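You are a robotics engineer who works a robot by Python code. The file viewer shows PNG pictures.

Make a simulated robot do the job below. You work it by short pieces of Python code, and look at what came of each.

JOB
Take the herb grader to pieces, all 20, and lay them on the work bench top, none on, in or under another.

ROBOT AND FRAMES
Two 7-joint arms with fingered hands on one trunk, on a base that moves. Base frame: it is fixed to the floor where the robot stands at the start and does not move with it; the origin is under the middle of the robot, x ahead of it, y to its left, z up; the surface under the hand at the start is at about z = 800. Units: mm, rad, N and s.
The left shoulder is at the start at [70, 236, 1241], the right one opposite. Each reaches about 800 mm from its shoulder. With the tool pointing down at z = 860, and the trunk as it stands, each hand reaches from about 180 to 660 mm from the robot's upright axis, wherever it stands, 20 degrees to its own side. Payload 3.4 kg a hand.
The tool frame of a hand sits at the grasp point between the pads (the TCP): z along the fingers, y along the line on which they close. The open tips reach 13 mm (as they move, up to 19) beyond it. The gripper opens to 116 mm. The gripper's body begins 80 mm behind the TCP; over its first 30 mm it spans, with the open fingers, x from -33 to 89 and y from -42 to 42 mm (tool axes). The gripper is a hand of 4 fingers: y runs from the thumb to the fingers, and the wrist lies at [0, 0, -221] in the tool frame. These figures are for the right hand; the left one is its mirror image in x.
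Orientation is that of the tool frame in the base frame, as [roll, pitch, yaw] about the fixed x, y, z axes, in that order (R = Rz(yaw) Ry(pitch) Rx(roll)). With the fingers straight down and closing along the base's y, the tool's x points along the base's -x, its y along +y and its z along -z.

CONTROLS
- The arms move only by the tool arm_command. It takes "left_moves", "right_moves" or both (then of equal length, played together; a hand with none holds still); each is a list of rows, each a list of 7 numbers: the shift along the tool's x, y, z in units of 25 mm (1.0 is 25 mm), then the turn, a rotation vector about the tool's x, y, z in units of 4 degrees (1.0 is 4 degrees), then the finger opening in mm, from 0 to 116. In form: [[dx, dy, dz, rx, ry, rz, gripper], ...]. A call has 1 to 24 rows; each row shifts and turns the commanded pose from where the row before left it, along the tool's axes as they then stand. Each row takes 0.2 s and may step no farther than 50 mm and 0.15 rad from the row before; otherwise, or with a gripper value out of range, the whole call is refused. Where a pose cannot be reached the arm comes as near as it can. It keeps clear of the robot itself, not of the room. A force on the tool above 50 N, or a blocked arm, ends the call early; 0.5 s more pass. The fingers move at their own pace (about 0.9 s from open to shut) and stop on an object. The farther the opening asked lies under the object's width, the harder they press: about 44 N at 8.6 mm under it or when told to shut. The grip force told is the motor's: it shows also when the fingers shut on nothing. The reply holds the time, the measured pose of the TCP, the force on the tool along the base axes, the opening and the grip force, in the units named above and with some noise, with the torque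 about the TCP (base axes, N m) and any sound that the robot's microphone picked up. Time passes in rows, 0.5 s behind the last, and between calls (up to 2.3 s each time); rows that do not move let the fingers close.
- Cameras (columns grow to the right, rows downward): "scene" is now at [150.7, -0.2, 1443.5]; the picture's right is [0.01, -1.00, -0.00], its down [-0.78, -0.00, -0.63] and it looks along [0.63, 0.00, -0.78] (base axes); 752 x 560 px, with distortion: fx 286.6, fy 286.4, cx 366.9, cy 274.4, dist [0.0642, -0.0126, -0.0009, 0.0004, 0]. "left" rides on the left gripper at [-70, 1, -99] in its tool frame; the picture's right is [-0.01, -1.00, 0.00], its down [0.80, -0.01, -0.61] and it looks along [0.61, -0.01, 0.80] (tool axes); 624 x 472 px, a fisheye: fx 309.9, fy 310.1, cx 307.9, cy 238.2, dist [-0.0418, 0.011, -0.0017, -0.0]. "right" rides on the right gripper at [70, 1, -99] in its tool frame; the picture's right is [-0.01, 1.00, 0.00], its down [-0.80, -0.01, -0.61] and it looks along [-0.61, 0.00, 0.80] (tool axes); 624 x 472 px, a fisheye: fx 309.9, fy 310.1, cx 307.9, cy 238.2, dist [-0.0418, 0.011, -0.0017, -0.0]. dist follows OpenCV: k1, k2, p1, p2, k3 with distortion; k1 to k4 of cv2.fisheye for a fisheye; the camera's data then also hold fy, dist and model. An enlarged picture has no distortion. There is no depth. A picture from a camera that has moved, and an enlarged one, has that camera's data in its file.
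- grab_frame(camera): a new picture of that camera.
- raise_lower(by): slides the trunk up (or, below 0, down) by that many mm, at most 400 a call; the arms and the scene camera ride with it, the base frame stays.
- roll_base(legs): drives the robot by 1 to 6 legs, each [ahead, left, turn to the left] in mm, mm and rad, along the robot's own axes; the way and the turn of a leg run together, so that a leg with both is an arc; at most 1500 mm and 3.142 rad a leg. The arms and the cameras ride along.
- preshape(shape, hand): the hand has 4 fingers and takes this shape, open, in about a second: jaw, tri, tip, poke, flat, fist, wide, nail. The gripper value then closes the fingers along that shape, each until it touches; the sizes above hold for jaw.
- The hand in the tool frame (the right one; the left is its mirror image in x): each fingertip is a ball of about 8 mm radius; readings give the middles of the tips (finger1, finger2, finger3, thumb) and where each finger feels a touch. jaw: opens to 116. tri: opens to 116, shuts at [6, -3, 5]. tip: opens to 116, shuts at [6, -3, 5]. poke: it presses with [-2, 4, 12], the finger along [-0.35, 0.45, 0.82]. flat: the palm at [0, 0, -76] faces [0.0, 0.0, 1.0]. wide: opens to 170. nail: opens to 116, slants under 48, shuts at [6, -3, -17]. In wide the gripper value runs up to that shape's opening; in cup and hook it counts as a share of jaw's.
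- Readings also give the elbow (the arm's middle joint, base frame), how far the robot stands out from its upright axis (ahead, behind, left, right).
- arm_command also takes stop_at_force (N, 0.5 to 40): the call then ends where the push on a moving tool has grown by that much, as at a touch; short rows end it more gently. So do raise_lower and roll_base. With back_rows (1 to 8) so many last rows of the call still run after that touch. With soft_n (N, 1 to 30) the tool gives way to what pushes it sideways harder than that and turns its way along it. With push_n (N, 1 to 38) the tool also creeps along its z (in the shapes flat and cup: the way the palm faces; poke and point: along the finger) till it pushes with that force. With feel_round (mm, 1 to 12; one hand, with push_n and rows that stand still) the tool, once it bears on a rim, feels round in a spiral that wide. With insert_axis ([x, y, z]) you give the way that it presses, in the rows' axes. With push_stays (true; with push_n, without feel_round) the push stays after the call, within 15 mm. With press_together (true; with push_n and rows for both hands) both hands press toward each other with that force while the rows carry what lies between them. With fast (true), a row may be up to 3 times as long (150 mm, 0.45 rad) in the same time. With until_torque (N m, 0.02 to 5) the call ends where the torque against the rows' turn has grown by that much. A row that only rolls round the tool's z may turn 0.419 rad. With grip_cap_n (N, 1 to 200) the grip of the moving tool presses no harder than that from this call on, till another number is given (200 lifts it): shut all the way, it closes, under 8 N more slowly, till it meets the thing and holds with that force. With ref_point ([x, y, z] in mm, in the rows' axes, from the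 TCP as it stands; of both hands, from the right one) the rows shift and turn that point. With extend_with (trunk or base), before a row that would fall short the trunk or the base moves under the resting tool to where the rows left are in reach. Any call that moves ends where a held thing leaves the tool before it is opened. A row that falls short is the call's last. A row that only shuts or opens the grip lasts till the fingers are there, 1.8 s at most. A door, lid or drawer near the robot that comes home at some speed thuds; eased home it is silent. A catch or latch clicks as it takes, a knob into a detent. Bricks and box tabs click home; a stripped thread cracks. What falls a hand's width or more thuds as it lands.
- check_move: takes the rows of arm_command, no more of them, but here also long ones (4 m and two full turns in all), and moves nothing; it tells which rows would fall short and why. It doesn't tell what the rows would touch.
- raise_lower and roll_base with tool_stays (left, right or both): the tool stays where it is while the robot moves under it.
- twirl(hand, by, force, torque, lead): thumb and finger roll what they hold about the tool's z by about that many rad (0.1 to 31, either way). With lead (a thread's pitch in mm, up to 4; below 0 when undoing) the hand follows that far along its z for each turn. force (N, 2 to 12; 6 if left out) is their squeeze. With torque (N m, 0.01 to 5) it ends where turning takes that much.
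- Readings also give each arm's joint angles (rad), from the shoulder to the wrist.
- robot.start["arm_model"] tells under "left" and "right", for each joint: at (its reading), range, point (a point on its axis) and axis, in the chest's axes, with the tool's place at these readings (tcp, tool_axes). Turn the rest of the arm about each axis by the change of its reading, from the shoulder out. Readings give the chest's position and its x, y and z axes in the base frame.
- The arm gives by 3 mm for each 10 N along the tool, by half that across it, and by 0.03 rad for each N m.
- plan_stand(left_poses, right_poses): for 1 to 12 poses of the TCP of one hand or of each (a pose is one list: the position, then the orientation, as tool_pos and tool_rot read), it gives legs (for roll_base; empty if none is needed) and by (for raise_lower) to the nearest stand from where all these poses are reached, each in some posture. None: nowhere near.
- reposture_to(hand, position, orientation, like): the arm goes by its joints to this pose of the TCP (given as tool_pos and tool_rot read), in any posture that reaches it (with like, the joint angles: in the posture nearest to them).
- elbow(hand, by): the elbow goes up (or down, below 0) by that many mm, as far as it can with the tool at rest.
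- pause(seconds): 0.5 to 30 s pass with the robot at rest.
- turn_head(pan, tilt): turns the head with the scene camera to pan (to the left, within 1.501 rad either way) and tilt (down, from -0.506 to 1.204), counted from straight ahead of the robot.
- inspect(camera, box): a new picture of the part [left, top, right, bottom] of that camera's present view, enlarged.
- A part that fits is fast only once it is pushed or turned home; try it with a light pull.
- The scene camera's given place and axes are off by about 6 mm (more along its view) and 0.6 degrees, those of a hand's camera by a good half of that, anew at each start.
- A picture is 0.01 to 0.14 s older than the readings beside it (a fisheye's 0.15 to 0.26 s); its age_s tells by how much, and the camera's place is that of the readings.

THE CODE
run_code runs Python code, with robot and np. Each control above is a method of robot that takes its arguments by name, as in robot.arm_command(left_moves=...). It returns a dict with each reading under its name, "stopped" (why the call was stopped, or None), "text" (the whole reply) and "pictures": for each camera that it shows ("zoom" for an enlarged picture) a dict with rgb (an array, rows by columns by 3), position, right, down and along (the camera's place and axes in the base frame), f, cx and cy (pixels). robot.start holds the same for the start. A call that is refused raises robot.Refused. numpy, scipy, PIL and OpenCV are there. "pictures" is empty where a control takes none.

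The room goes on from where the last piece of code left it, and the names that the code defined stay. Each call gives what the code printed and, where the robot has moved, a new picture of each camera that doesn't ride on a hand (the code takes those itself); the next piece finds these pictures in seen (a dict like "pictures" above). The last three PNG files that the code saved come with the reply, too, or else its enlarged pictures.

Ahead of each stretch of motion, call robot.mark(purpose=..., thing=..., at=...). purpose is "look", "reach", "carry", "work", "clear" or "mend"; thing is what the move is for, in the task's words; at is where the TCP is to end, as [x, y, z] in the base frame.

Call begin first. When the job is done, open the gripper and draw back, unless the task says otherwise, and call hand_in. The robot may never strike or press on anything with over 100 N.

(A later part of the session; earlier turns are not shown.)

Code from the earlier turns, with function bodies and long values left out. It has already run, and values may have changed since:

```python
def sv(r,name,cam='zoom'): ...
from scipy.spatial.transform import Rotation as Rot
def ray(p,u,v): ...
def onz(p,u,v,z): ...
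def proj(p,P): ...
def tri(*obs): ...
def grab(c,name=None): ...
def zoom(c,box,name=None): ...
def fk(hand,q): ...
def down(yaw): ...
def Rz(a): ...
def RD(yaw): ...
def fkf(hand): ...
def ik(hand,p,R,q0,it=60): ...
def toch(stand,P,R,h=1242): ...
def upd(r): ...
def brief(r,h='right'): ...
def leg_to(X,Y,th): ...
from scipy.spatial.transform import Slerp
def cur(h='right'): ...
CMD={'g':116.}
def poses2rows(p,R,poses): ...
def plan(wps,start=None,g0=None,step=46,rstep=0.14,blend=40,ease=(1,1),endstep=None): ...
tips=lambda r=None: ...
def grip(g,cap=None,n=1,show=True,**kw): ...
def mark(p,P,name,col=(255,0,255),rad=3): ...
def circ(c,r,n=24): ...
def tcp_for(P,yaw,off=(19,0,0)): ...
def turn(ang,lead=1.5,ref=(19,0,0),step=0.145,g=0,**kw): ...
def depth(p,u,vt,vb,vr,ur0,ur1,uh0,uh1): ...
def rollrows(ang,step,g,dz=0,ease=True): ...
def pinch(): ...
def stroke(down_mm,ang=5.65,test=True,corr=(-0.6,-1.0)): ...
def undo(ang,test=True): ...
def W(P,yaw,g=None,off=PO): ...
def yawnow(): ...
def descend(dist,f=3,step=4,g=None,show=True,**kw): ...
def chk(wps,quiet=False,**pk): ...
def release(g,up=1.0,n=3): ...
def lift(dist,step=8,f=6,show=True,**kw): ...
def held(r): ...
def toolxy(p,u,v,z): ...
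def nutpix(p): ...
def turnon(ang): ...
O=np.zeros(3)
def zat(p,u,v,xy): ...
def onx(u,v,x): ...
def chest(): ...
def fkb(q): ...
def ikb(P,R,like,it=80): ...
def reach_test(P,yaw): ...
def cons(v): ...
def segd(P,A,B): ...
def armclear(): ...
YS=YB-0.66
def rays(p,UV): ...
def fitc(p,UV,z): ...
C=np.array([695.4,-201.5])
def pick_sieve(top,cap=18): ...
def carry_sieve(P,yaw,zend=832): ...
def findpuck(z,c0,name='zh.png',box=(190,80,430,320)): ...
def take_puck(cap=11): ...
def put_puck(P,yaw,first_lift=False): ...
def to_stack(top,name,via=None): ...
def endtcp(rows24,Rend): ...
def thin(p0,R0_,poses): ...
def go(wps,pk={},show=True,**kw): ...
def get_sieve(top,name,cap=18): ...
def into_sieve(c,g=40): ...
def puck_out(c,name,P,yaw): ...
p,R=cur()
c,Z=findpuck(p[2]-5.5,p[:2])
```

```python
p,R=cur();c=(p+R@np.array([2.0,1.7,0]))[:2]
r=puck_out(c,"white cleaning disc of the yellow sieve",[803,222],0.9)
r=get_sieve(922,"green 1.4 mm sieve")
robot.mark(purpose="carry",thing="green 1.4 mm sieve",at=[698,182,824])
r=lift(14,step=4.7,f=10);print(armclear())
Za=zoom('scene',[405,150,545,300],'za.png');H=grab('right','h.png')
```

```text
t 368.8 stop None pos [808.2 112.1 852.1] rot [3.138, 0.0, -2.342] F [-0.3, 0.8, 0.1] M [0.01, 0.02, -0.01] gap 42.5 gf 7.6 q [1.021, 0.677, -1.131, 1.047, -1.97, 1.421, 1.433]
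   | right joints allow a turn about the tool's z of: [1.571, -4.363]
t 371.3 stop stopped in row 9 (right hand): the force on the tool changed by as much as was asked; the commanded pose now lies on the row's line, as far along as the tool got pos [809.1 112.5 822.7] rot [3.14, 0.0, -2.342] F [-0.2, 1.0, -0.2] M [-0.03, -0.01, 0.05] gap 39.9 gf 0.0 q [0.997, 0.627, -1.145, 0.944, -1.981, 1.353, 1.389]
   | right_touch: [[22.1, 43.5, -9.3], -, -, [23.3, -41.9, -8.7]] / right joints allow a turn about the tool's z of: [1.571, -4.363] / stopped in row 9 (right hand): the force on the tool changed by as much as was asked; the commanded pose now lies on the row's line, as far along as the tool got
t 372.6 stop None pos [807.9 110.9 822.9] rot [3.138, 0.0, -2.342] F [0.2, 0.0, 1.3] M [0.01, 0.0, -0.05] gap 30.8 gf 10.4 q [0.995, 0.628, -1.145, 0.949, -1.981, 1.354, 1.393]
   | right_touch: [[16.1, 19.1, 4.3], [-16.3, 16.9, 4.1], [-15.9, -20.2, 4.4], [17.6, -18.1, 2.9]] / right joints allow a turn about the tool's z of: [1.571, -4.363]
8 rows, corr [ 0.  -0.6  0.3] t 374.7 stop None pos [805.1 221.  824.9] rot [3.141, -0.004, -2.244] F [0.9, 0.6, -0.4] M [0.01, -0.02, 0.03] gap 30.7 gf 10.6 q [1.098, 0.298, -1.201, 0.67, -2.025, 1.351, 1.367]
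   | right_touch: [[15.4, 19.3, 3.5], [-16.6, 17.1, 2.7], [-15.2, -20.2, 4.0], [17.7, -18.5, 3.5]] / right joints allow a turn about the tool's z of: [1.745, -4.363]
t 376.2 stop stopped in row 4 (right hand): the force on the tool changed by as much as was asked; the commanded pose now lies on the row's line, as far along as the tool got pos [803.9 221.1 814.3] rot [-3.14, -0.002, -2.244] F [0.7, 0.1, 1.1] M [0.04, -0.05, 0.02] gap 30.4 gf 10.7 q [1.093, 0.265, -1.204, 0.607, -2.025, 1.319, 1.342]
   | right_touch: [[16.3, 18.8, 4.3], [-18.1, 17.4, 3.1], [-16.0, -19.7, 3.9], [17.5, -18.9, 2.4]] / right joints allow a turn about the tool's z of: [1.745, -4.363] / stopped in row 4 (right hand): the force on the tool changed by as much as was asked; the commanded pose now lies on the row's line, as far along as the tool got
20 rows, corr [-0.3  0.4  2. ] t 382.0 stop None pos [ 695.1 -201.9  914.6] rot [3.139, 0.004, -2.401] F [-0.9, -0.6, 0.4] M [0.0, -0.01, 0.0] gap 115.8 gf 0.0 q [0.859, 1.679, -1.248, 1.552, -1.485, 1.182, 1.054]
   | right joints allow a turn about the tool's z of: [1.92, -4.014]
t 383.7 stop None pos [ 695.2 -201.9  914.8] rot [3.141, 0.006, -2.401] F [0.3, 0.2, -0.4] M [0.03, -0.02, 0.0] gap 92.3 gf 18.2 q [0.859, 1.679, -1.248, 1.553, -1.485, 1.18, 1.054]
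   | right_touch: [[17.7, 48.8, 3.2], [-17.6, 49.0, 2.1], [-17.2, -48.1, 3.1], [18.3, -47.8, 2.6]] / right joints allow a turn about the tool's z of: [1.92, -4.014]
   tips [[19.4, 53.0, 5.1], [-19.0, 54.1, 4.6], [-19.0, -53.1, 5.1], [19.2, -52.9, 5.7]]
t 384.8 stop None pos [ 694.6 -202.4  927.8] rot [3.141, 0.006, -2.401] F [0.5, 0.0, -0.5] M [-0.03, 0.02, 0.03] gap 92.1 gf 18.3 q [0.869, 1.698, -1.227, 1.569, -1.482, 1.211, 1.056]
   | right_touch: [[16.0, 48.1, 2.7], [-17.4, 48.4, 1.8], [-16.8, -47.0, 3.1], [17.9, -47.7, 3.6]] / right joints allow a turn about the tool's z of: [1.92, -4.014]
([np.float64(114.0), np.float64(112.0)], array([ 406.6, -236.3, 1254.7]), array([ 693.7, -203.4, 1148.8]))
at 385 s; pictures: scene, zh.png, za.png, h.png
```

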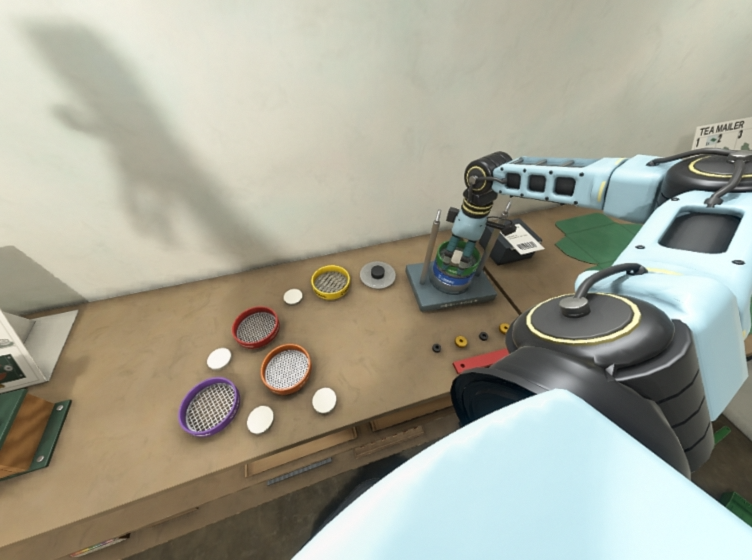

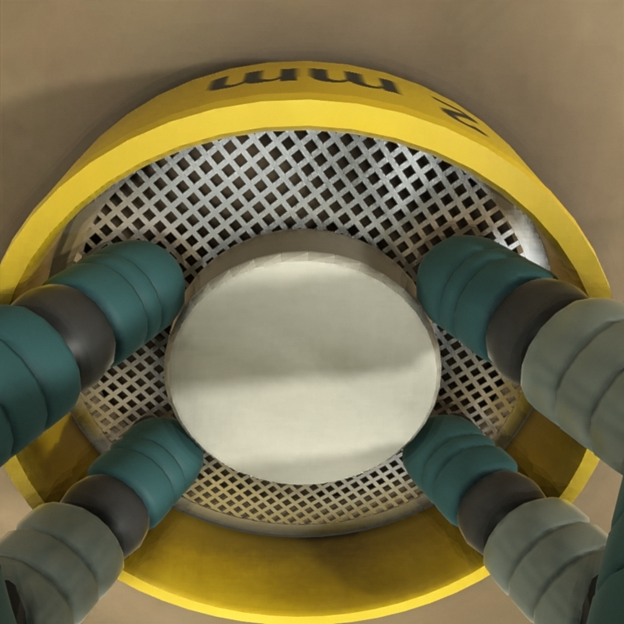

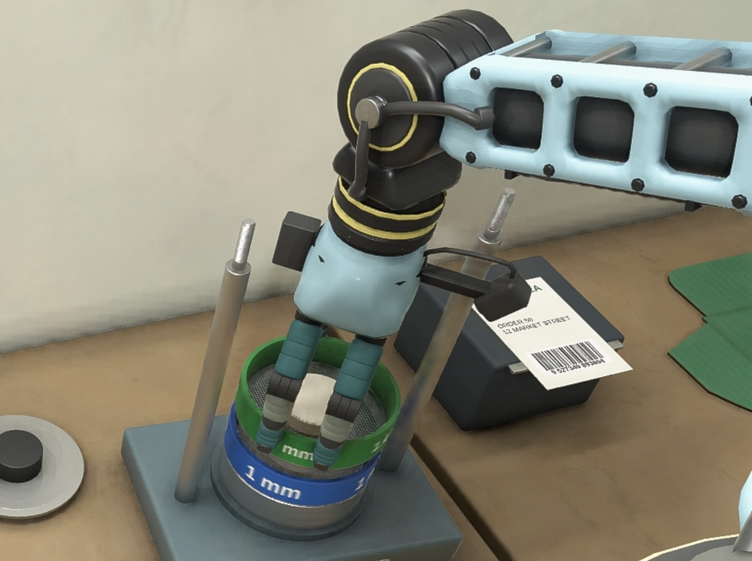

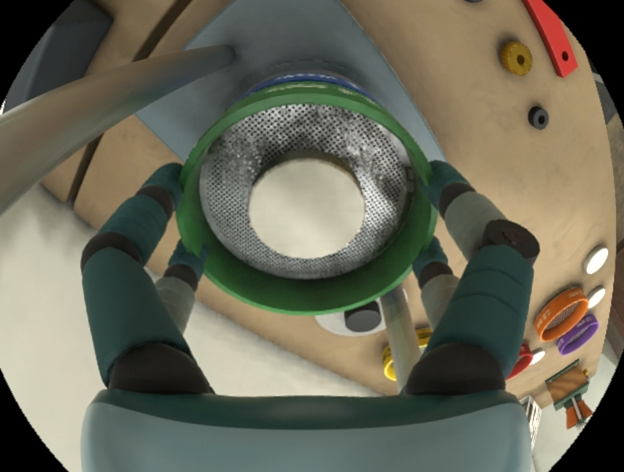

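```python
r=carry_sieve([692,172],0.25,832)
p,R=cur();c,Z=findpuck(p[2]-5.5,p[:2]);print('puck',c,R.T@(np.r_[c,p[2]-5.5]-p))
H=grab('right','h.png')
```

```text
19 rows, corr [-1.9 -0.6  0.4] t 389.0 stop None pos [691.5 171.1 830.9] rot [-3.139, -0.001, -2.895] F [-0.1, -0.5, -1.4] M [-0.01, 0.01, 0.02] gap 90.5 gf 17.6 q [0.855, 0.775, -1.183, 1.58, -2.07, 1.435, 2.417]
   | right_touch: [[16.6, 48.3, 2.7], [-18.4, 49.3, 2.0], [-17.0, -47.6, 1.7], [18.5, -48.0, 2.9]] / right joints allow a turn about the tool's z of: [1.047, -5.411]
t 390.2 stop stopped in row 3 (right hand): the force on the tool changed by as much as was asked; the commanded pose now lies on the row's line, as far along as the tool got pos [690.7 173.5 829.9] rot [3.141, 0.001, -2.894] F [-0.7, -1.2, 0.7] M [0.07, -0.04, 0.05] gap 90.5 gf 18.1 q [0.852, 0.77, -1.183, 1.571, -2.073, 1.428, 2.414]
   | right_touch: [[17.2, 47.8, 2.8], [-18.5, 49.8, 2.3], [-16.9, -48.5, 1.8], [18.4, -48.5, 1.8]] / right joints allow a turn about the tool's z of: [1.047, -5.411] / stopped in row 3 (right hand): the force on the tool changed by as much as was asked; the commanded pose now lies on the row's line, as far along as the tool got
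puck [683.8 172.8] [6.9 1.  5.5]
at 390 s; pictures: scene, zh.png, h.png
```

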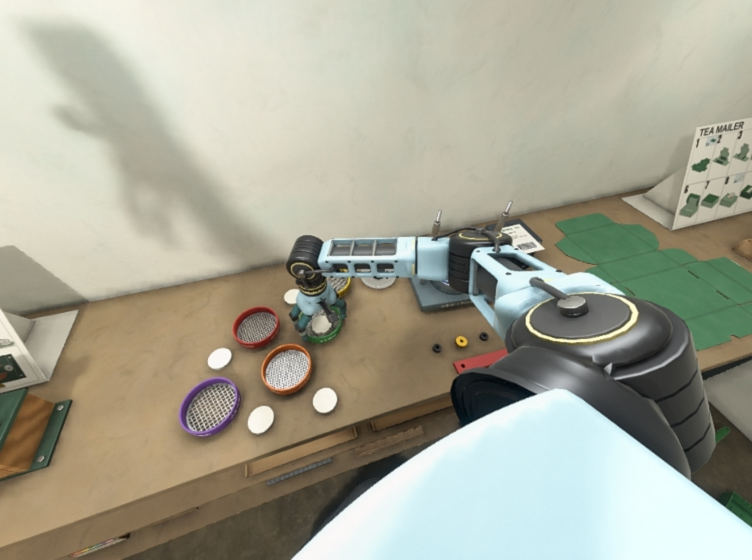

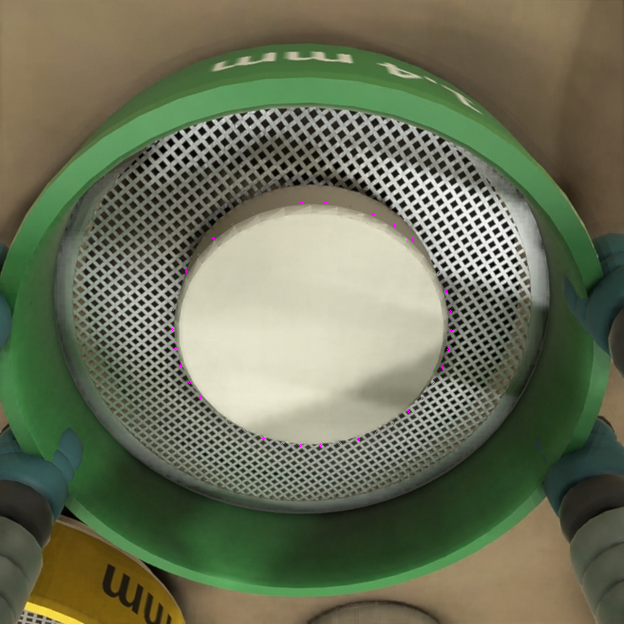

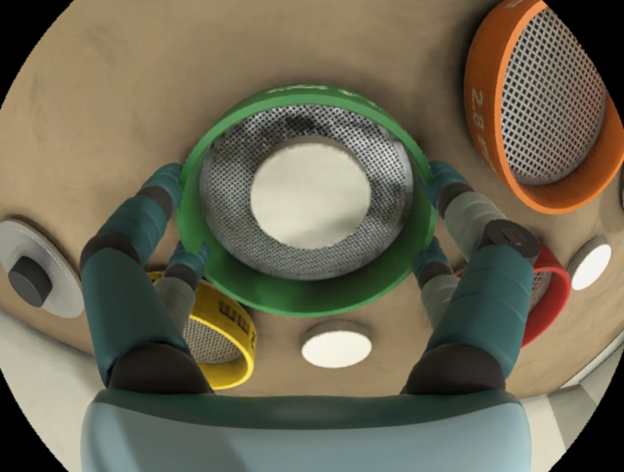

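```python
def into_sieve(c,g=40,dz0=0):
    p,R=cur();c=np.r_[c,0];z0=p[2]+dz0;zt=max(z0,824)+31;p=p+[0,0,dz0];p00=cur()[0]
    poses=([(p,R,0)] if dz0 else [])+[(p,R,116),(p+[0,0,2],R,116),(p+[0,0,13],R,116),(np.r_[p[:2],zt-6],R,116)]
    for i,z in enumerate([zt,zt+1.5,zt+1,zt-1,zt-5]):
        xy=p+(c-p)*min(1,(i+1)/3);poses.append((np.array([xy[0],xy[1],z]),R,116 if i==0 else g))
    r=upd(robot.arm_command(right_moves=poses2rows(p00,R,poses),grip_cap_n=18));CMD['g']=g;brief(r);assert not r['stopped']
    p,R=cur();T=np.array([c[0],c[1],816]);n=9
    poses=[(np.r_[p[:2]+(T[:2]-p[:2])*.6*min(1,i/3),p[2]+(T[2]-p[2])*i/n],R,g) for i in range(1,n+1)]
    r=upd(robot.arm_command(right_moves=poses2rows(p,R,poses),stop_at_force=3));brief(r);return r,cur()[0][2]
p,R=cur();c=(p+R@np.array([3.6,1.0,0]))[:2]
robot.mark(purpose="reach",thing="white cleaning disc of the green sieve",at=[float(c[0]),float(c[1]),823])
r,z=into_sieve(c,dz0=-2.5);zoom('right',[190,80,430,320],'zh.png')
if z<825.5: r=take_puck()
```

```text
t 393.7 stop None pos [688.3 171.2 853.7] rot [-3.141, 0.0, -2.894] F [0.8, 0.0, 0.1] M [-0.02, 0.0, -0.02] gap 41.7 gf 6.5 q [0.874, 0.796, -1.162, 1.637, -2.051, 1.484, 2.44]
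   | right joints allow a turn about the tool's z of: [1.047, -5.411]
t 396.0 stop stopped in row 9 (right hand): the force on the tool changed by as much as was asked; the commanded pose now lies on the row's line, as far along as the tool got pos [687.8 173.1 823.9] rot [-3.141, 0.0, -2.894] F [-0.2, -0.3, 1.2] M [0.03, -0.04, -0.01] gap 39.7 gf 0.0 q [0.84, 0.764, -1.183, 1.574, -2.084, 1.424, 2.423]
   | right joints allow a turn about the tool's z of: [1.047, -5.411] / stopped in row 9 (right hand): the force on the tool changed by as much as was asked; the commanded pose now lies on the row's line, as far along as the tool got
t 397.6 stop None pos [687.1 174.2 824.2] rot [-3.141, 0.0, -2.894] F [-0.9, 0.5, -0.5] M [0.01, 0.01, -0.02] gap 33.7 gf 11.0 q [0.838, 0.764, -1.183, 1.578, -2.086, 1.426, 2.426]
   | right_touch: [[16.0, 18.1, 3.6], [-15.1, 18.5, 3.9], [-15.6, -19.0, 4.2], [16.6, -19.3, 3.8]] / right joints allow a turn about the tool's z of: [1.047, -5.411]
at 398 s; pictures: scene, zh.png
```

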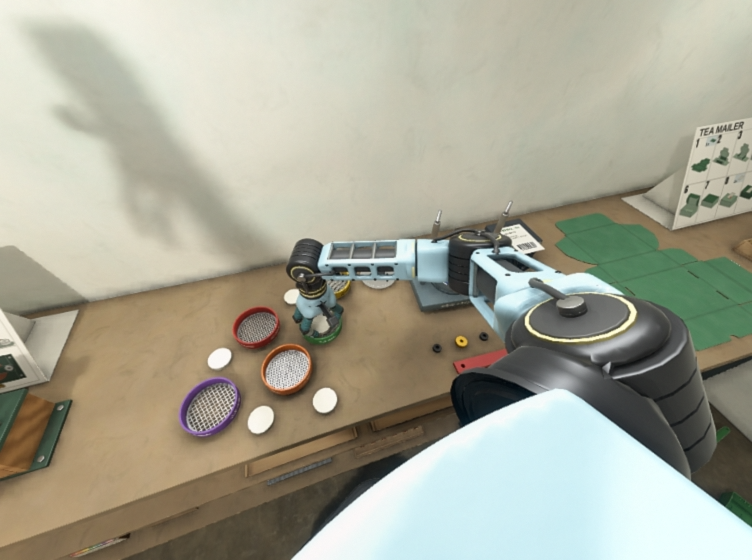

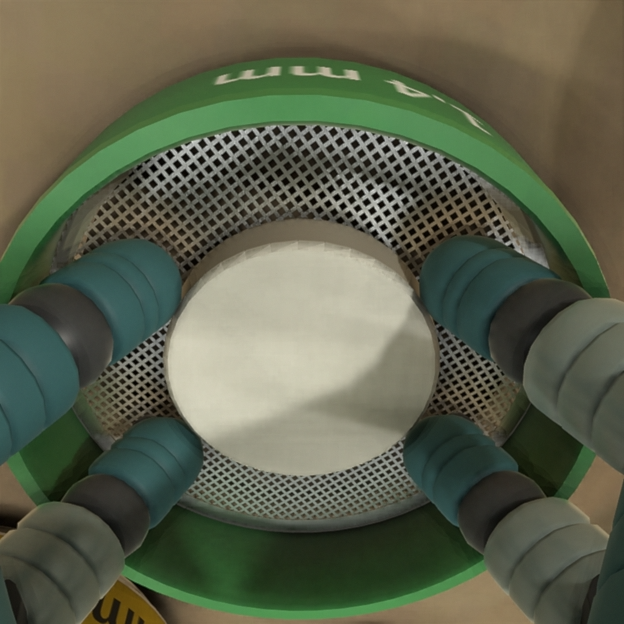

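```python
def get_sieve(top,name,cap=18,V=(722,-22),M=None,dz=8,close=True):
    robot.mark(purpose="reach",thing=name,at=[*C,top-dz])
    p,R=cur();y0=yawnow();V=np.array(V,float)
    if M is None: M=p[:2]*.6+V*.4;M[0]=max(M[0],620)
    wps=[(p+[0,0,55],R,None),W([*M,990],(y0+YS)/2,70,off=O),W([*V,1122],YS,100,off=O),W([*C,1122],YS,116,off=O),W([*C,top-dz],YS,116,off=O)]
    r=go(wps,pk=dict(blend=[22,60,45,26],endstep=7))
    assert np.abs(r['right_wrist_force']).max()<3 and not r.get('right_touch')
    if close: r=grip(0,cap=cap,n=3);assert held(r)
    return r
nm="white cleaning disc of the green sieve"
robot.mark(purpose="carry",thing=nm,at=[600,-26,815])
r=put_puck([600,-26],0.6,first_lift=True)
robot.mark(purpose="clear",thing=nm,at=[600,-26,870])
r=release(46,0.5,2)
r=get_sieve(897,"blue 1 mm sieve",M=(650,-15),dz=8.5);print(armclear())
robot.mark(purpose="carry",thing="blue 1 mm sieve",at=[568,118,824])
r=lift(14,step=4.7,f=10)
Za=zoom('scene',[405,160,545,310],'za.png');H=grab('right','h.png')
```

```text
11 rows, corr [-0.4  1.  -1.2] t 401.0 stop None pos [599.4 -24.4 823.5] rot [-3.137, -0.004, -2.539] F [-0.3, -0.1, 0.3] M [0.01, -0.01, 0.02] gap 33.3 gf 11.3 q [0.552, 1.51, -1.197, 2.051, -1.958, 1.042, 1.96]
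   | right_touch: [[16.5, 19.0, 4.4], [-15.1, 19.4, 4.2], [-16.1, -19.1, 4.1], [15.8, -18.6, 3.7]] / right joints allow a turn about the tool's z of: [1.047, -4.887]
t 402.5 stop stopped in row 4 (right hand): the force on the tool changed by as much as was asked; the commanded pose now lies on the row's line, as far along as the tool got pos [600.4 -24.9 814.9] rot [-3.137, -0.004, -2.539] F [-0.7, 0.0, 1.6] M [0.0, -0.01, -0.02] gap 33.0 gf 10.9 q [0.541, 1.489, -1.203, 2.021, -1.972, 1.028, 1.957]
   | right_touch: [[16.0, 18.9, 4.0], [-15.9, 18.7, 3.3], [-15.5, -18.5, 4.6], [15.6, -19.4, 4.2]] / right joints allow a turn about the tool's z of: [1.047, -4.887] / stopped in row 4 (right hand): the force on the tool changed by as much as was asked; the commanded pose now lies on the row's line, as far along as the tool got
19 rows, corr [0.5 0.6 1.1] t 408.0 stop None pos [ 695.1 -202.7  888.3] rot [3.133, 0.001, -2.408] F [-0.7, 0.0, -0.3] M [-0.01, -0.01, 0.01] gap 115.0 gf 0.1 q [0.7, 1.637, -1.155, 1.501, -1.475, 1.119, 1.045]
   | right joints allow a turn about the tool's z of: [1.92, -4.014]
t 409.7 stop None pos [ 695.3 -202.4  888.3] rot [3.133, 0.003, -2.408] F [-0.6, 0.0, 0.0] M [0.04, 0.01, 0.0] gap 90.8 gf 17.5 q [0.698, 1.637, -1.155, 1.503, -1.475, 1.119, 1.047]
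   | right_touch: [[17.1, 49.2, 2.5], [-17.9, 49.1, 0.6], [-17.0, -47.8, 3.6], [18.5, -48.1, 2.6]] / right joints allow a turn about the tool's z of: [1.92, -4.014]
   tips [[18.7, 52.8, 5.2], [-19.1, 54.1, 5.0], [-18.3, -52.0, 5.1], [19.4, -52.7, 5.4]]
([np.float64(92.0), np.float64(88.0)], array([ 419.8, -227.5, 1239.1]), array([ 696.1, -204.3, 1109.3]))
t 410.8 stop None pos [ 696.4 -203.3  901.8] rot [3.136, 0.004, -2.409] F [-0.3, 0.4, -0.9] M [0.01, 0.05, 0.03] gap 90.8 gf 17.9 q [0.71, 1.66, -1.138, 1.524, -1.47, 1.147, 1.051]
   | right_touch: [[16.4, 47.9, 2.4], [-18.2, 48.9, 1.5], [-16.2, -47.1, 2.7], [18.1, -47.5, 2.8]] / right joints allow a turn about the tool's z of: [1.92, -4.014]
at 411 s; pictures: scene, za.png, h.png
```

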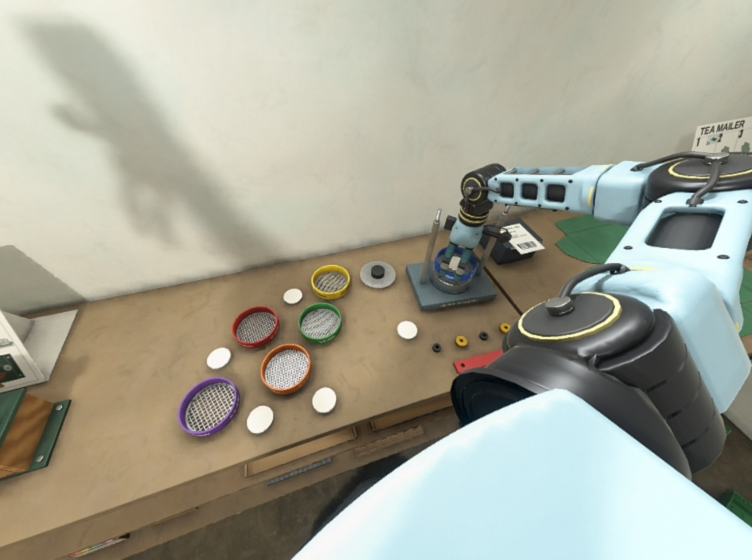

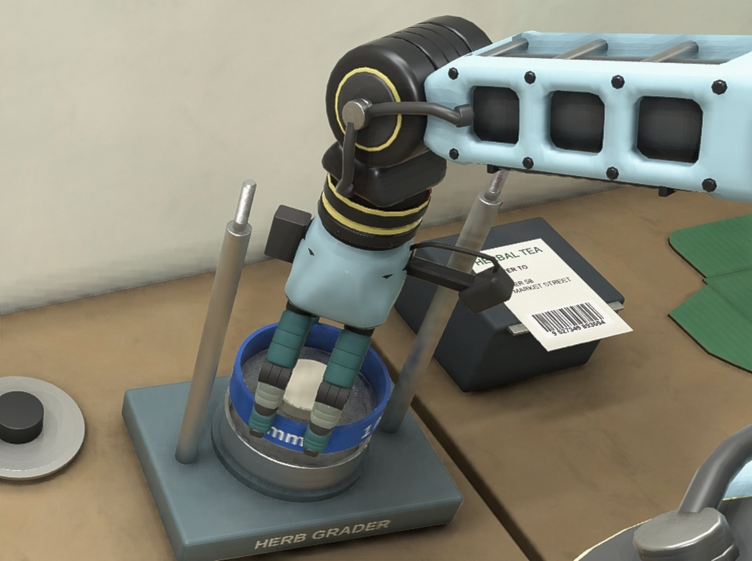

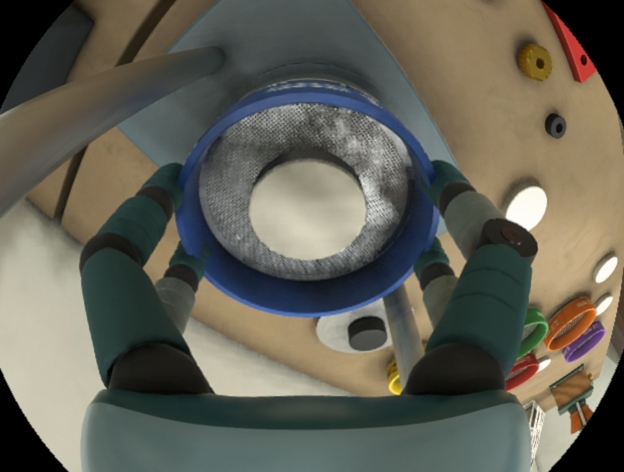

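```python
r=carry_sieve([566,118],1.15,833)
p,R=cur();c,Z=findpuck(p[2]-6,p[:2]);print('puck',c,R.T@(np.r_[c,p[2]-6]-p))
Zb=zoom('scene',[400,205,520,320],'zb.png')
```

```text
20 rows, corr [ 2.4 -0.7 -0.1] t 415.3 stop None pos [566.7 116.9 835.1] rot [-3.14, -0.004, -1.992] F [0.0, -0.4, -1.7] M [-0.04, 0.02, 0.0] gap 90.3 gf 17.9 q [0.604, 1.107, -1.162, 2.138, -2.169, 1.393, 1.777]
   | right_touch: [[16.6, 48.2, 2.2], [-17.9, 49.8, 2.6], [-17.5, -47.3, 2.3], [18.1, -47.4, 2.8]] / right joints allow a turn about the tool's z of: [1.92, -4.887]
t 416.7 stop stopped in row 4 (right hand): the force on the tool changed by as much as was asked; the commanded pose now lies on the row's line, as far along as the tool got pos [566.1 118.1 829.1] rot [3.139, -0.003, -1.992] F [-0.4, 1.0, 0.0] M [0.08, 0.06, 0.02] gap 90.3 gf 18.4 q [0.593, 1.098, -1.168, 2.124, -2.18, 1.377, 1.773]
   | right_touch: [[17.4, 48.2, 1.1], [-16.8, 48.6, 1.8], [-17.4, -47.8, 3.8], [18.1, -47.9, 2.3]] / right joints allow a turn about the tool's z of: [1.92, -4.887] / stopped in row 4 (right hand): the force on the tool changed by as much as was asked; the commanded pose now lies on the row's line, as far along as the tool got
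puck [559.4 114. ] [6.5 4.4 6. ]
at 417 s; pictures: scene, zh.png, zb.png
```

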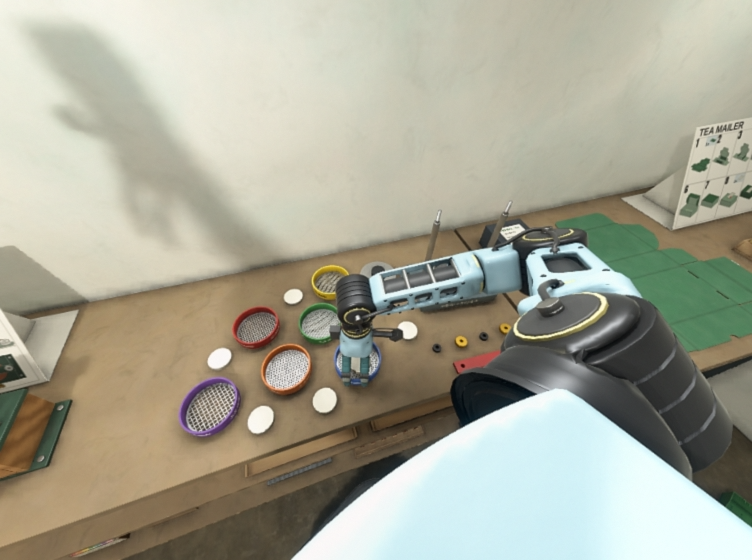

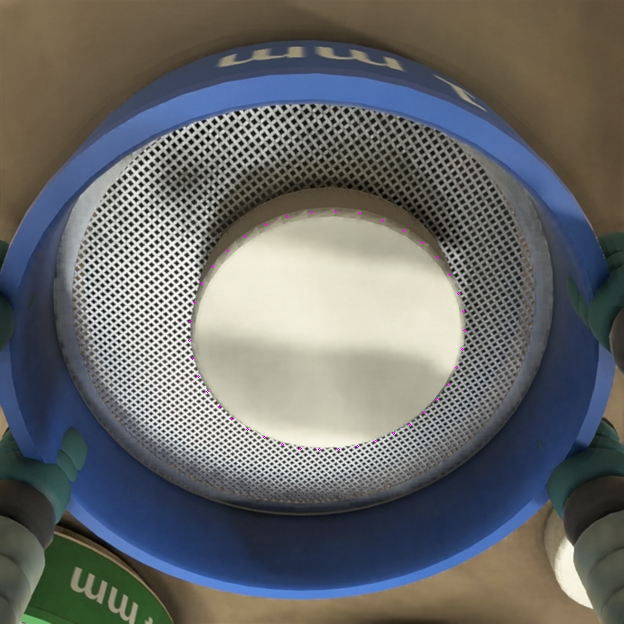

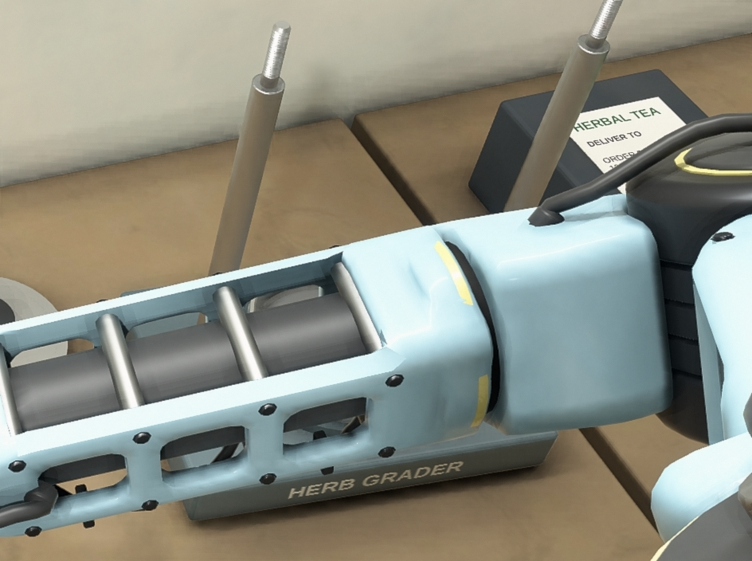

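```python
def into_sieve2(c,Q,g=40,dz0=0):
    p,R=cur();c=np.r_[c,0];z0=p[2]+dz0;zt=max(z0,824)+31;p00=p.copy();p=p+[0,0,dz0];sl=Slerp([0,1],Rot.from_matrix(np.array([R,Q])))
    poses=([(p,R,0)] if dz0 else [])+[(p,R,116),(p+[0,0,2],R,116),(p+[0,0,13],R,116),(np.r_[p[:2],zt-6],R,116)]
    for i,z in enumerate([zt,zt+1.5,zt+1,zt-1,zt-5]):
        xy=p+(c-p)*min(1,(i+1)/3);poses.append((np.array([xy[0],xy[1],z]),sl((i+1)/5).as_matrix(),116 if i==0 else g))
    r=upd(robot.arm_command(right_moves=poses2rows(p00,R,poses),grip_cap_n=18));CMD['g']=g;brief(r);assert not r['stopped']
    p,R=cur();T=np.array([c[0],c[1],816]);n=9
    poses=[(np.r_[p[:2]+(T[:2]-p[:2])*.6*min(1,i/3),p[2]+(T[2]-p[2])*i/n],R,g) for i in range(1,n+1)]
    r=upd(robot.arm_command(right_moves=poses2rows(p,R,poses),stop_at_force=3));brief(r);return r,cur()[0][2]
p,R=cur();c=(p+R@np.array([3.2,2.8,0]))[:2]
nm="white cleaning disc of the blue sieve"
robot.mark(purpose="reach",thing=nm,at=[float(c[0]),float(c[1]),823])
r,z=into_sieve2(c,RD(1.15-.58),dz0=-2.5);zoom('right',[190,80,430,320],'zh.png')
if z<825.5: r=take_puck()
```

```text
t 420.1 stop None pos [562.6 115.6 850.9] rot [-3.141, 0.005, -2.564] F [-0.2, -0.6, 0.3] M [-0.03, 0.0, -0.01] gap 42.2 gf 2.9 q [0.545, 1.124, -1.066, 2.194, -2.164, 1.436, 2.349]
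   | right joints allow a turn about the tool's z of: [0.698, -5.411]
t 422.5 stop stopped in row 9 (right hand): the force on the tool changed by as much as was asked; the commanded pose now lies on the row's line, as far along as the tool got pos [562.1 117.4 822.6] rot [-3.141, 0.005, -2.564] F [-0.2, 0.3, 1.0] M [0.0, 0.02, -0.02] gap 39.9 gf 0.1 q [0.51, 1.084, -1.098, 2.128, -2.222, 1.388, 2.335]
   | right_touch: [[21.4, 42.7, -7.9], -, -, [22.8, -42.3, -9.0]] / right joints allow a turn about the tool's z of: [0.698, -5.411] / stopped in row 9 (right hand): the force on the tool changed by as much as was asked; the commanded pose now lies on the row's line, as far along as the tool got
t 423.9 stop None pos [562.8 117.1 823.2] rot [-3.141, 0.005, -2.564] F [0.3, 0.3, 0.3] M [0.02, 0.04, 0.02] gap 32.2 gf 10.8 q [0.508, 1.087, -1.098, 2.129, -2.222, 1.384, 2.335]
   | right_touch: [[16.1, 19.7, 5.2], [-16.1, 18.9, 4.2], [-14.9, -17.5, 5.3], [15.2, -19.1, 3.0]] / right joints allow a turn about the tool's z of: [0.698, -5.411]
at 424 s; pictures: scene, zh.png
```

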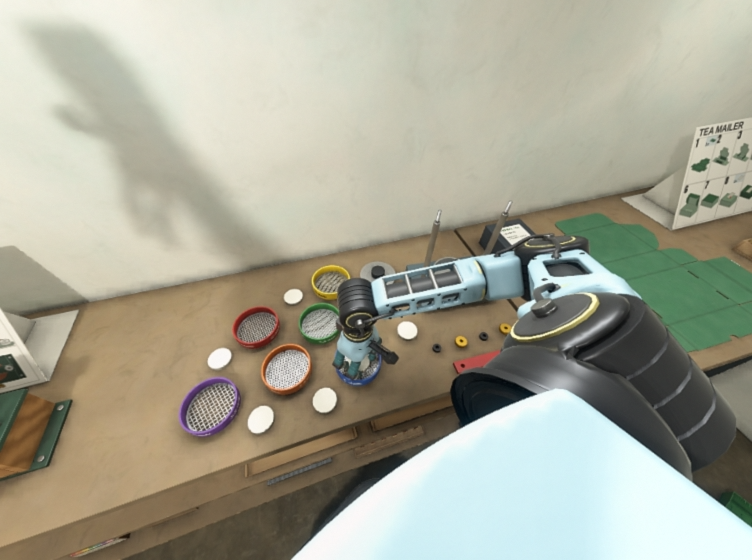

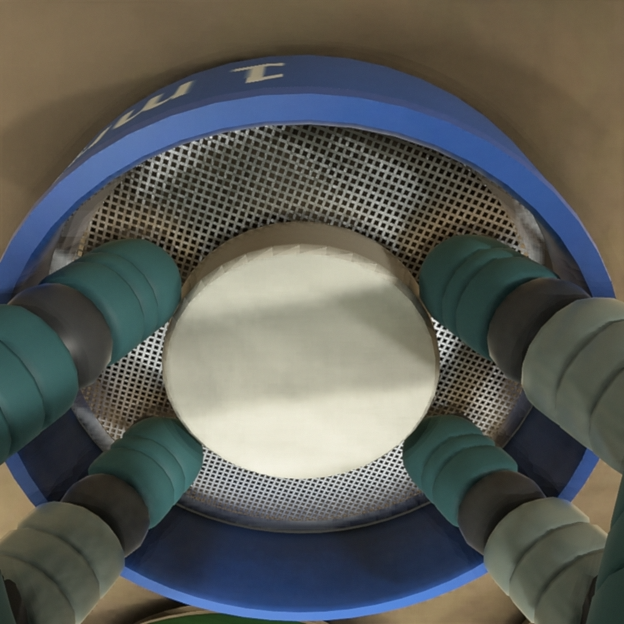

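```python
P=[532,8]
robot.mark(purpose="carry",thing=nm,at=[*P,815])
r=put_puck(P,0.6,first_lift=True)
Zb=zoom('scene',[400,205,520,320],'zb.png')
robot.mark(purpose="clear",thing=nm,at=[*P,870])
r=release(46,0.5,2)
r=get_sieve(872,"pan",M=(650,-5),dz=-26,close=False);print(armclear())
Za=zoom('scene',[405,170,545,320],'za.png');H=grab('right','h.png')
```

```text
8 rows, corr [ 1.3  0.3 -0.4] t 426.1 stop None pos [533.    8.3 824.1] rot [3.14, -0.007, -2.549] F [-0.2, 0.2, -0.6] M [0.02, -0.03, 0.02] gap 32.1 gf 10.7 q [0.34, 1.524, -1.098, 2.278, -2.152, 1.059, 2.229]
   | right_touch: [[16.4, 19.8, 4.5], [-16.3, 19.1, 4.3], [-16.1, -18.0, 4.7], [15.8, -18.9, 4.1]] / right joints allow a turn about the tool's z of: [0.698, -5.236]
t 427.6 stop stopped in row 4 (right hand): the force on the tool changed by as much as was asked; the commanded pose now lies on the row's line, as far along as the tool got pos [532.7   8.2 813.5] rot [3.141, -0.005, -2.547] F [0.2, 0.4, 0.1] M [0.04, 0.0, -0.02] gap 32.4 gf 11.1 q [0.328, 1.499, -1.107, 2.25, -2.175, 1.049, 2.227]
   | right_touch: [[16.1, 20.5, 5.2], [-15.7, 18.9, 3.0], [-16.7, -17.9, 4.5], [16.4, -19.1, 3.9]] / right joints allow a turn about the tool's z of: [0.698, -5.236] / stopped in row 4 (right hand): the force on the tool changed by as much as was asked; the commanded pose now lies on the row's line, as far along as the tool got
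20 rows, corr [ 0.6 -0.3 -2.1] t 433.2 stop None pos [ 694.9 -200.1  898.2] rot [3.141, 0.0, -2.4] F [-0.9, -0.3, -0.4] M [0.0, 0.0, 0.03] gap 114.7 gf 0.2 q [0.654, 1.658, -1.096, 1.529, -1.477, 1.133, 1.052]
   | right joints allow a turn about the tool's z of: [1.92, -4.014]
([np.float64(93.0), np.float64(96.0)], array([ 418.1, -232.8, 1247.2]), array([ 695. , -200.2, 1119.2]))
at 433 s; pictures: scene, zb.png, za.png, h.png
```

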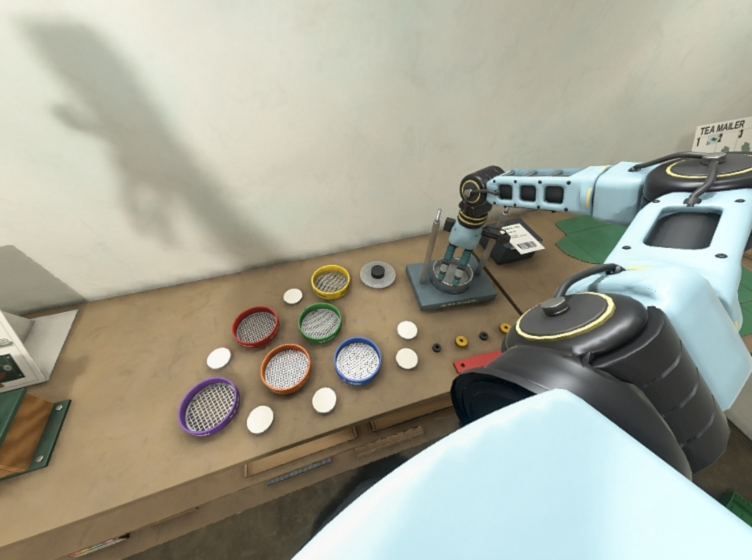

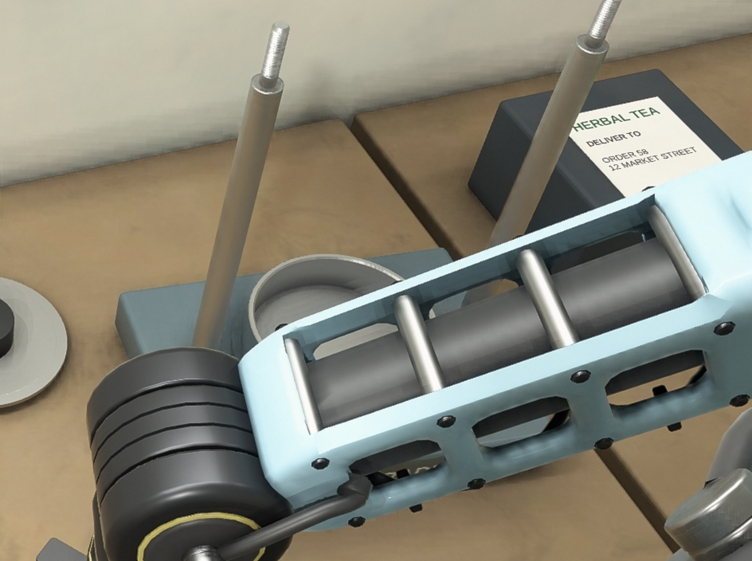

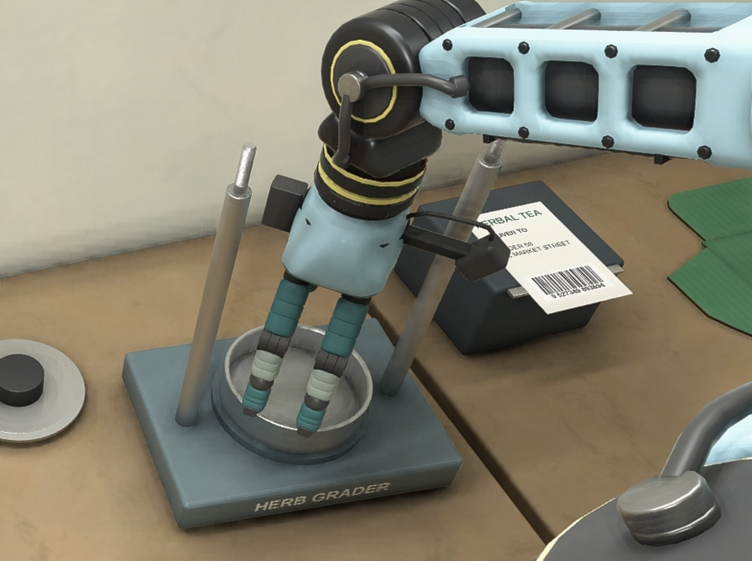

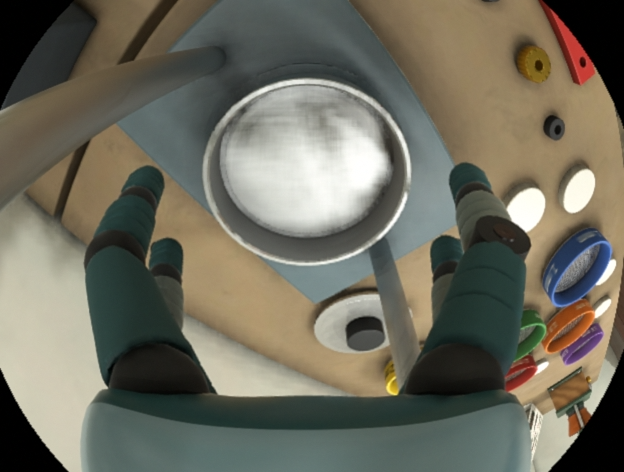

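```python
robot.mark(purpose="reach",thing="pan",at=[*C,864])
r=go([W([*C,864],YS,116,off=O)],pk=dict(step=14,endstep=6));print(armclear())
assert np.abs(r['right_wrist_force']).max()<3 and not r.get('right_touch')
r=grip(0,cap=18,n=3);assert held(r)
robot.mark(purpose="carry",thing="pan",at=[684,36,826])
r=lift(20,step=5,f=10)
Za=zoom('scene',[405,190,525,320],'za.png');H=grab('right','h.png')
```

```text
3 rows, corr [-0.2  1.2  0.9] t 434.3 stop None pos [ 696.5 -201.7  863.7] rot [-3.141, 0.0, -2.401] F [-0.2, -0.8, -0.3] M [-0.01, -0.01, 0.0] gap 114.7 gf 0.1 q [0.62, 1.593, -1.122, 1.466, -1.494, 1.07, 1.044]
   | right joints allow a turn about the tool's z of: [1.92, -4.014]
([np.float64(82.0), np.float64(81.0)], array([ 426.9, -228.4, 1230.6]), array([ 696.4, -201.6, 1084.7]))
t 436.0 stop None pos [ 697.4 -201.   864.9] rot [-3.141, 0.001, -2.398] F [-0.5, -0.7, 1.7] M [0.01, -0.01, 0.0] gap 90.7 gf 17.9 q [0.62, 1.593, -1.122, 1.47, -1.496, 1.07, 1.045]
   | right_touch: [[16.5, 50.2, 2.9], [-17.4, 49.6, 1.9], [-16.7, -45.9, 4.1], [18.9, -46.9, 2.8]] / right joints allow a turn about the tool's z of: [1.92, -4.014]
   tips [[18.8, 53.6, 4.9], [-19.1, 54.9, 4.6], [-19.0, -51.8, 5.6], [18.5, -52.0, 4.3]]
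t 438.0 stop None pos [ 697.  -201.2  883.3] rot [-3.14, 0.001, -2.401] F [0.2, 0.0, -1.0] M [-0.02, 0.0, -0.01] gap 90.7 gf 17.4 q [0.632, 1.632, -1.101, 1.504, -1.485, 1.103, 1.051]
   | right_touch: [[17.0, 49.6, 2.3], [-17.8, 50.0, 1.9], [-17.5, -45.9, 3.8], [18.8, -47.1, 2.7]] / right joints allow a turn about the tool's z of: [1.92, -4.014]
at 438 s; pictures: scene, za.png, h.png
```

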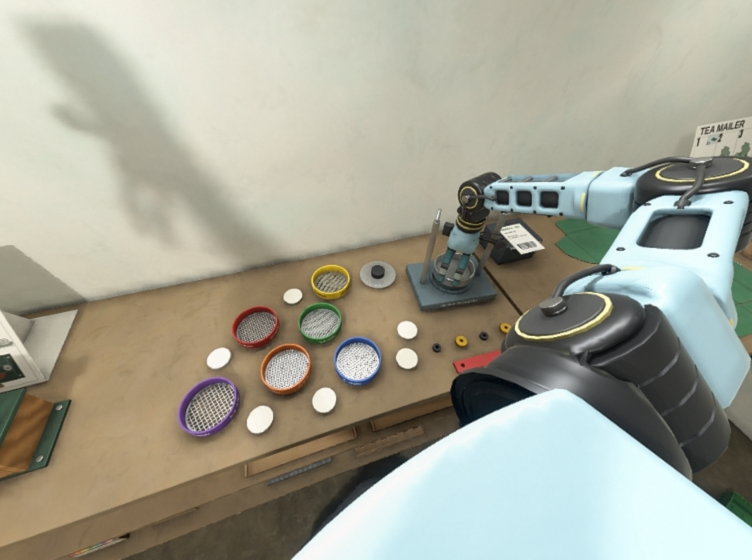

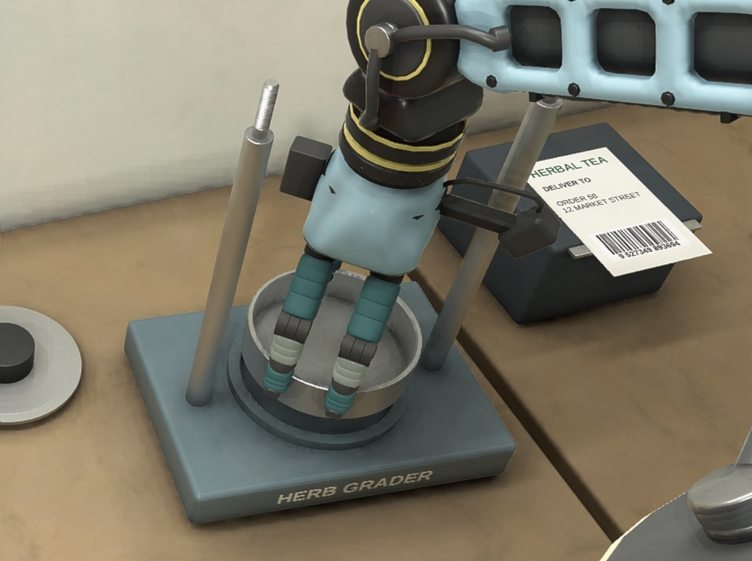

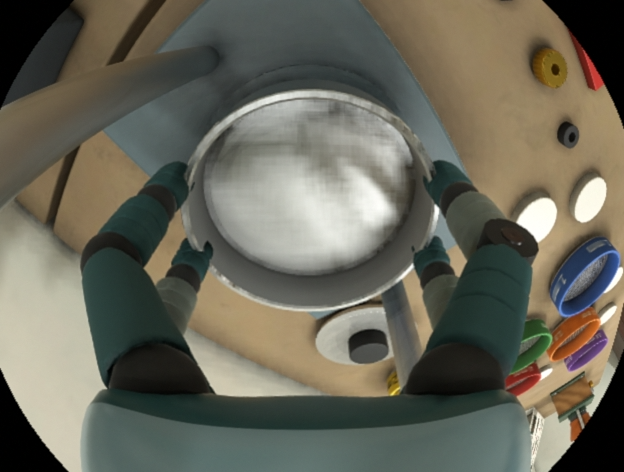

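```python
P=np.array([684,36.])
wps=[W([*C,1130],YS,0,off=O),W([726,-25,1128],0.65,off=O),W([690,26,940],0.48,off=O),W([*P,868],0.45,off=O),W([*P,838],0.45,off=O)]
r=go(wps,pk=dict(blend=[26,45,45,14],step=44));assert held(r);print(armclear())
r=descend(22,f=3.5,step=3.3)
H=grab('right','h.png')
```

```text
19 rows, corr [ 1.2  0.1 -0.9] t 442.4 stop None pos [683.3  36.9 838.6] rot [3.138, 0.002, -2.695] F [0.7, -0.1, -2.1] M [0.01, 0.05, 0.01] gap 90.0 gf 17.8 q [0.625, 1.162, -0.997, 1.763, -1.969, 1.325, 2.023]
   | right_touch: [[17.0, 49.8, 2.7], [-17.6, 49.9, 2.1], [-16.9, -46.1, 2.2], [19.2, -47.5, 3.1]] / right joints allow a turn about the tool's z of: [1.047, -5.061]
([np.float64(130.0), np.float64(225.0)], array([ 479.4, -175.3, 1142.8]), array([ 683.2,   36. , 1059.6]))
t 443.8 stop stopped in row 5 (right hand): the force on the tool changed by as much as was asked; the commanded pose now lies on the row's line, as far along as the tool got pos [684.   36.1 831.4] rot [3.14, 0.004, -2.695] F [-0.8, 0.4, 0.8] M [-0.04, 0.0, 0.01] gap 89.9 gf 18.3 q [0.616, 1.154, -1.0, 1.747, -1.977, 1.311, 2.018]
   | right_touch: [[17.4, 50.3, 3.1], [-17.5, 49.9, 1.6], [-17.3, -46.7, 2.8], [18.7, -47.4, 3.2]] / right joints allow a turn about the tool's z of: [1.047, -5.061] / stopped in row 5 (right hand): the force on the tool changed by as much as was asked; the commanded pose now lies on the row's line, as far along as the tool got
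at 444 s; pictures: scene, h.png
```

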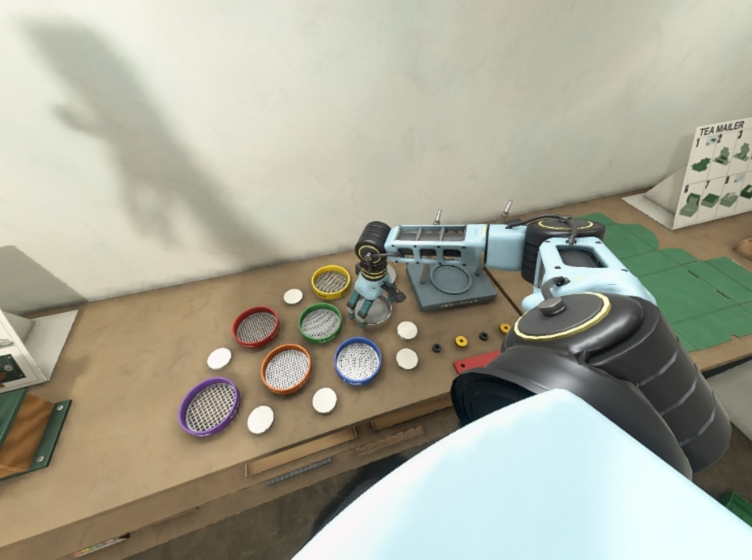

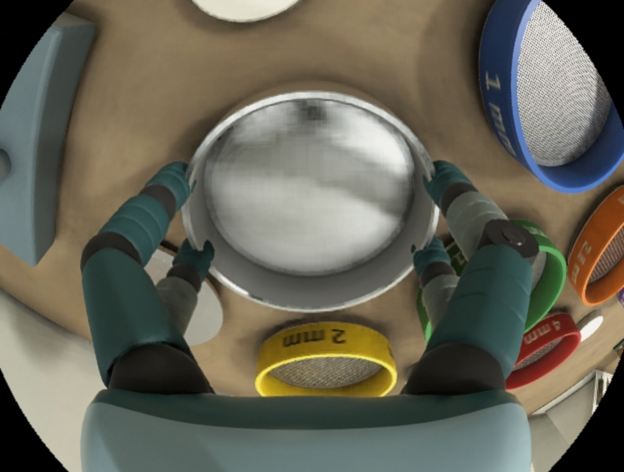

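```python
robot.mark(purpose="clear",thing="pan",at=[700,30,1130])
r=upd(robot.arm_command(right_moves=[[0,0,2/25,0,0,0,0],[0,0,0,0,0,0,116],[0,0,0,0,0,0,116]]));CMD['g']=116;brief(r)
p,R=cur()
r=go([(p+[0,0,70],R,116),W([700,30,1130],0.45,116,off=O)],pk=dict(blend=30))
Za=zoom('scene',[395,200,525,320],'za.png');Zb=zoom('scene',[165,245,525,450],'zb.png');H=grab('right','h.png')
```

```text
t 445.4 stop None pos [685.   37.1 829.5] rot [3.138, 0.002, -2.695] F [0.0, -1.0, -0.6] M [-0.03, -0.02, -0.01] gap 115.2 gf 0.0 q [0.614, 1.15, -1.002, 1.738, -1.977, 1.306, 2.012]
   | right joints allow a turn about the tool's z of: [1.047, -5.061]
9 rows, corr [ 1.9 -0.2  0.7] t 447.8 stop None pos [ 699.6   30.9 1129.4] rot [-3.137, 0.001, -2.694] F [-0.6, -1.3, 0.9] M [-0.01, 0.02, 0.01] gap 115.2 gf 0.0 q [1.312, 1.216, -0.909, 1.817, -1.564, 1.997, 2.049]
   | right joints allow a turn about the tool's z of: [0.873, -5.061]
at 448 s; pictures: scene, za.png, zb.png, h.png
```

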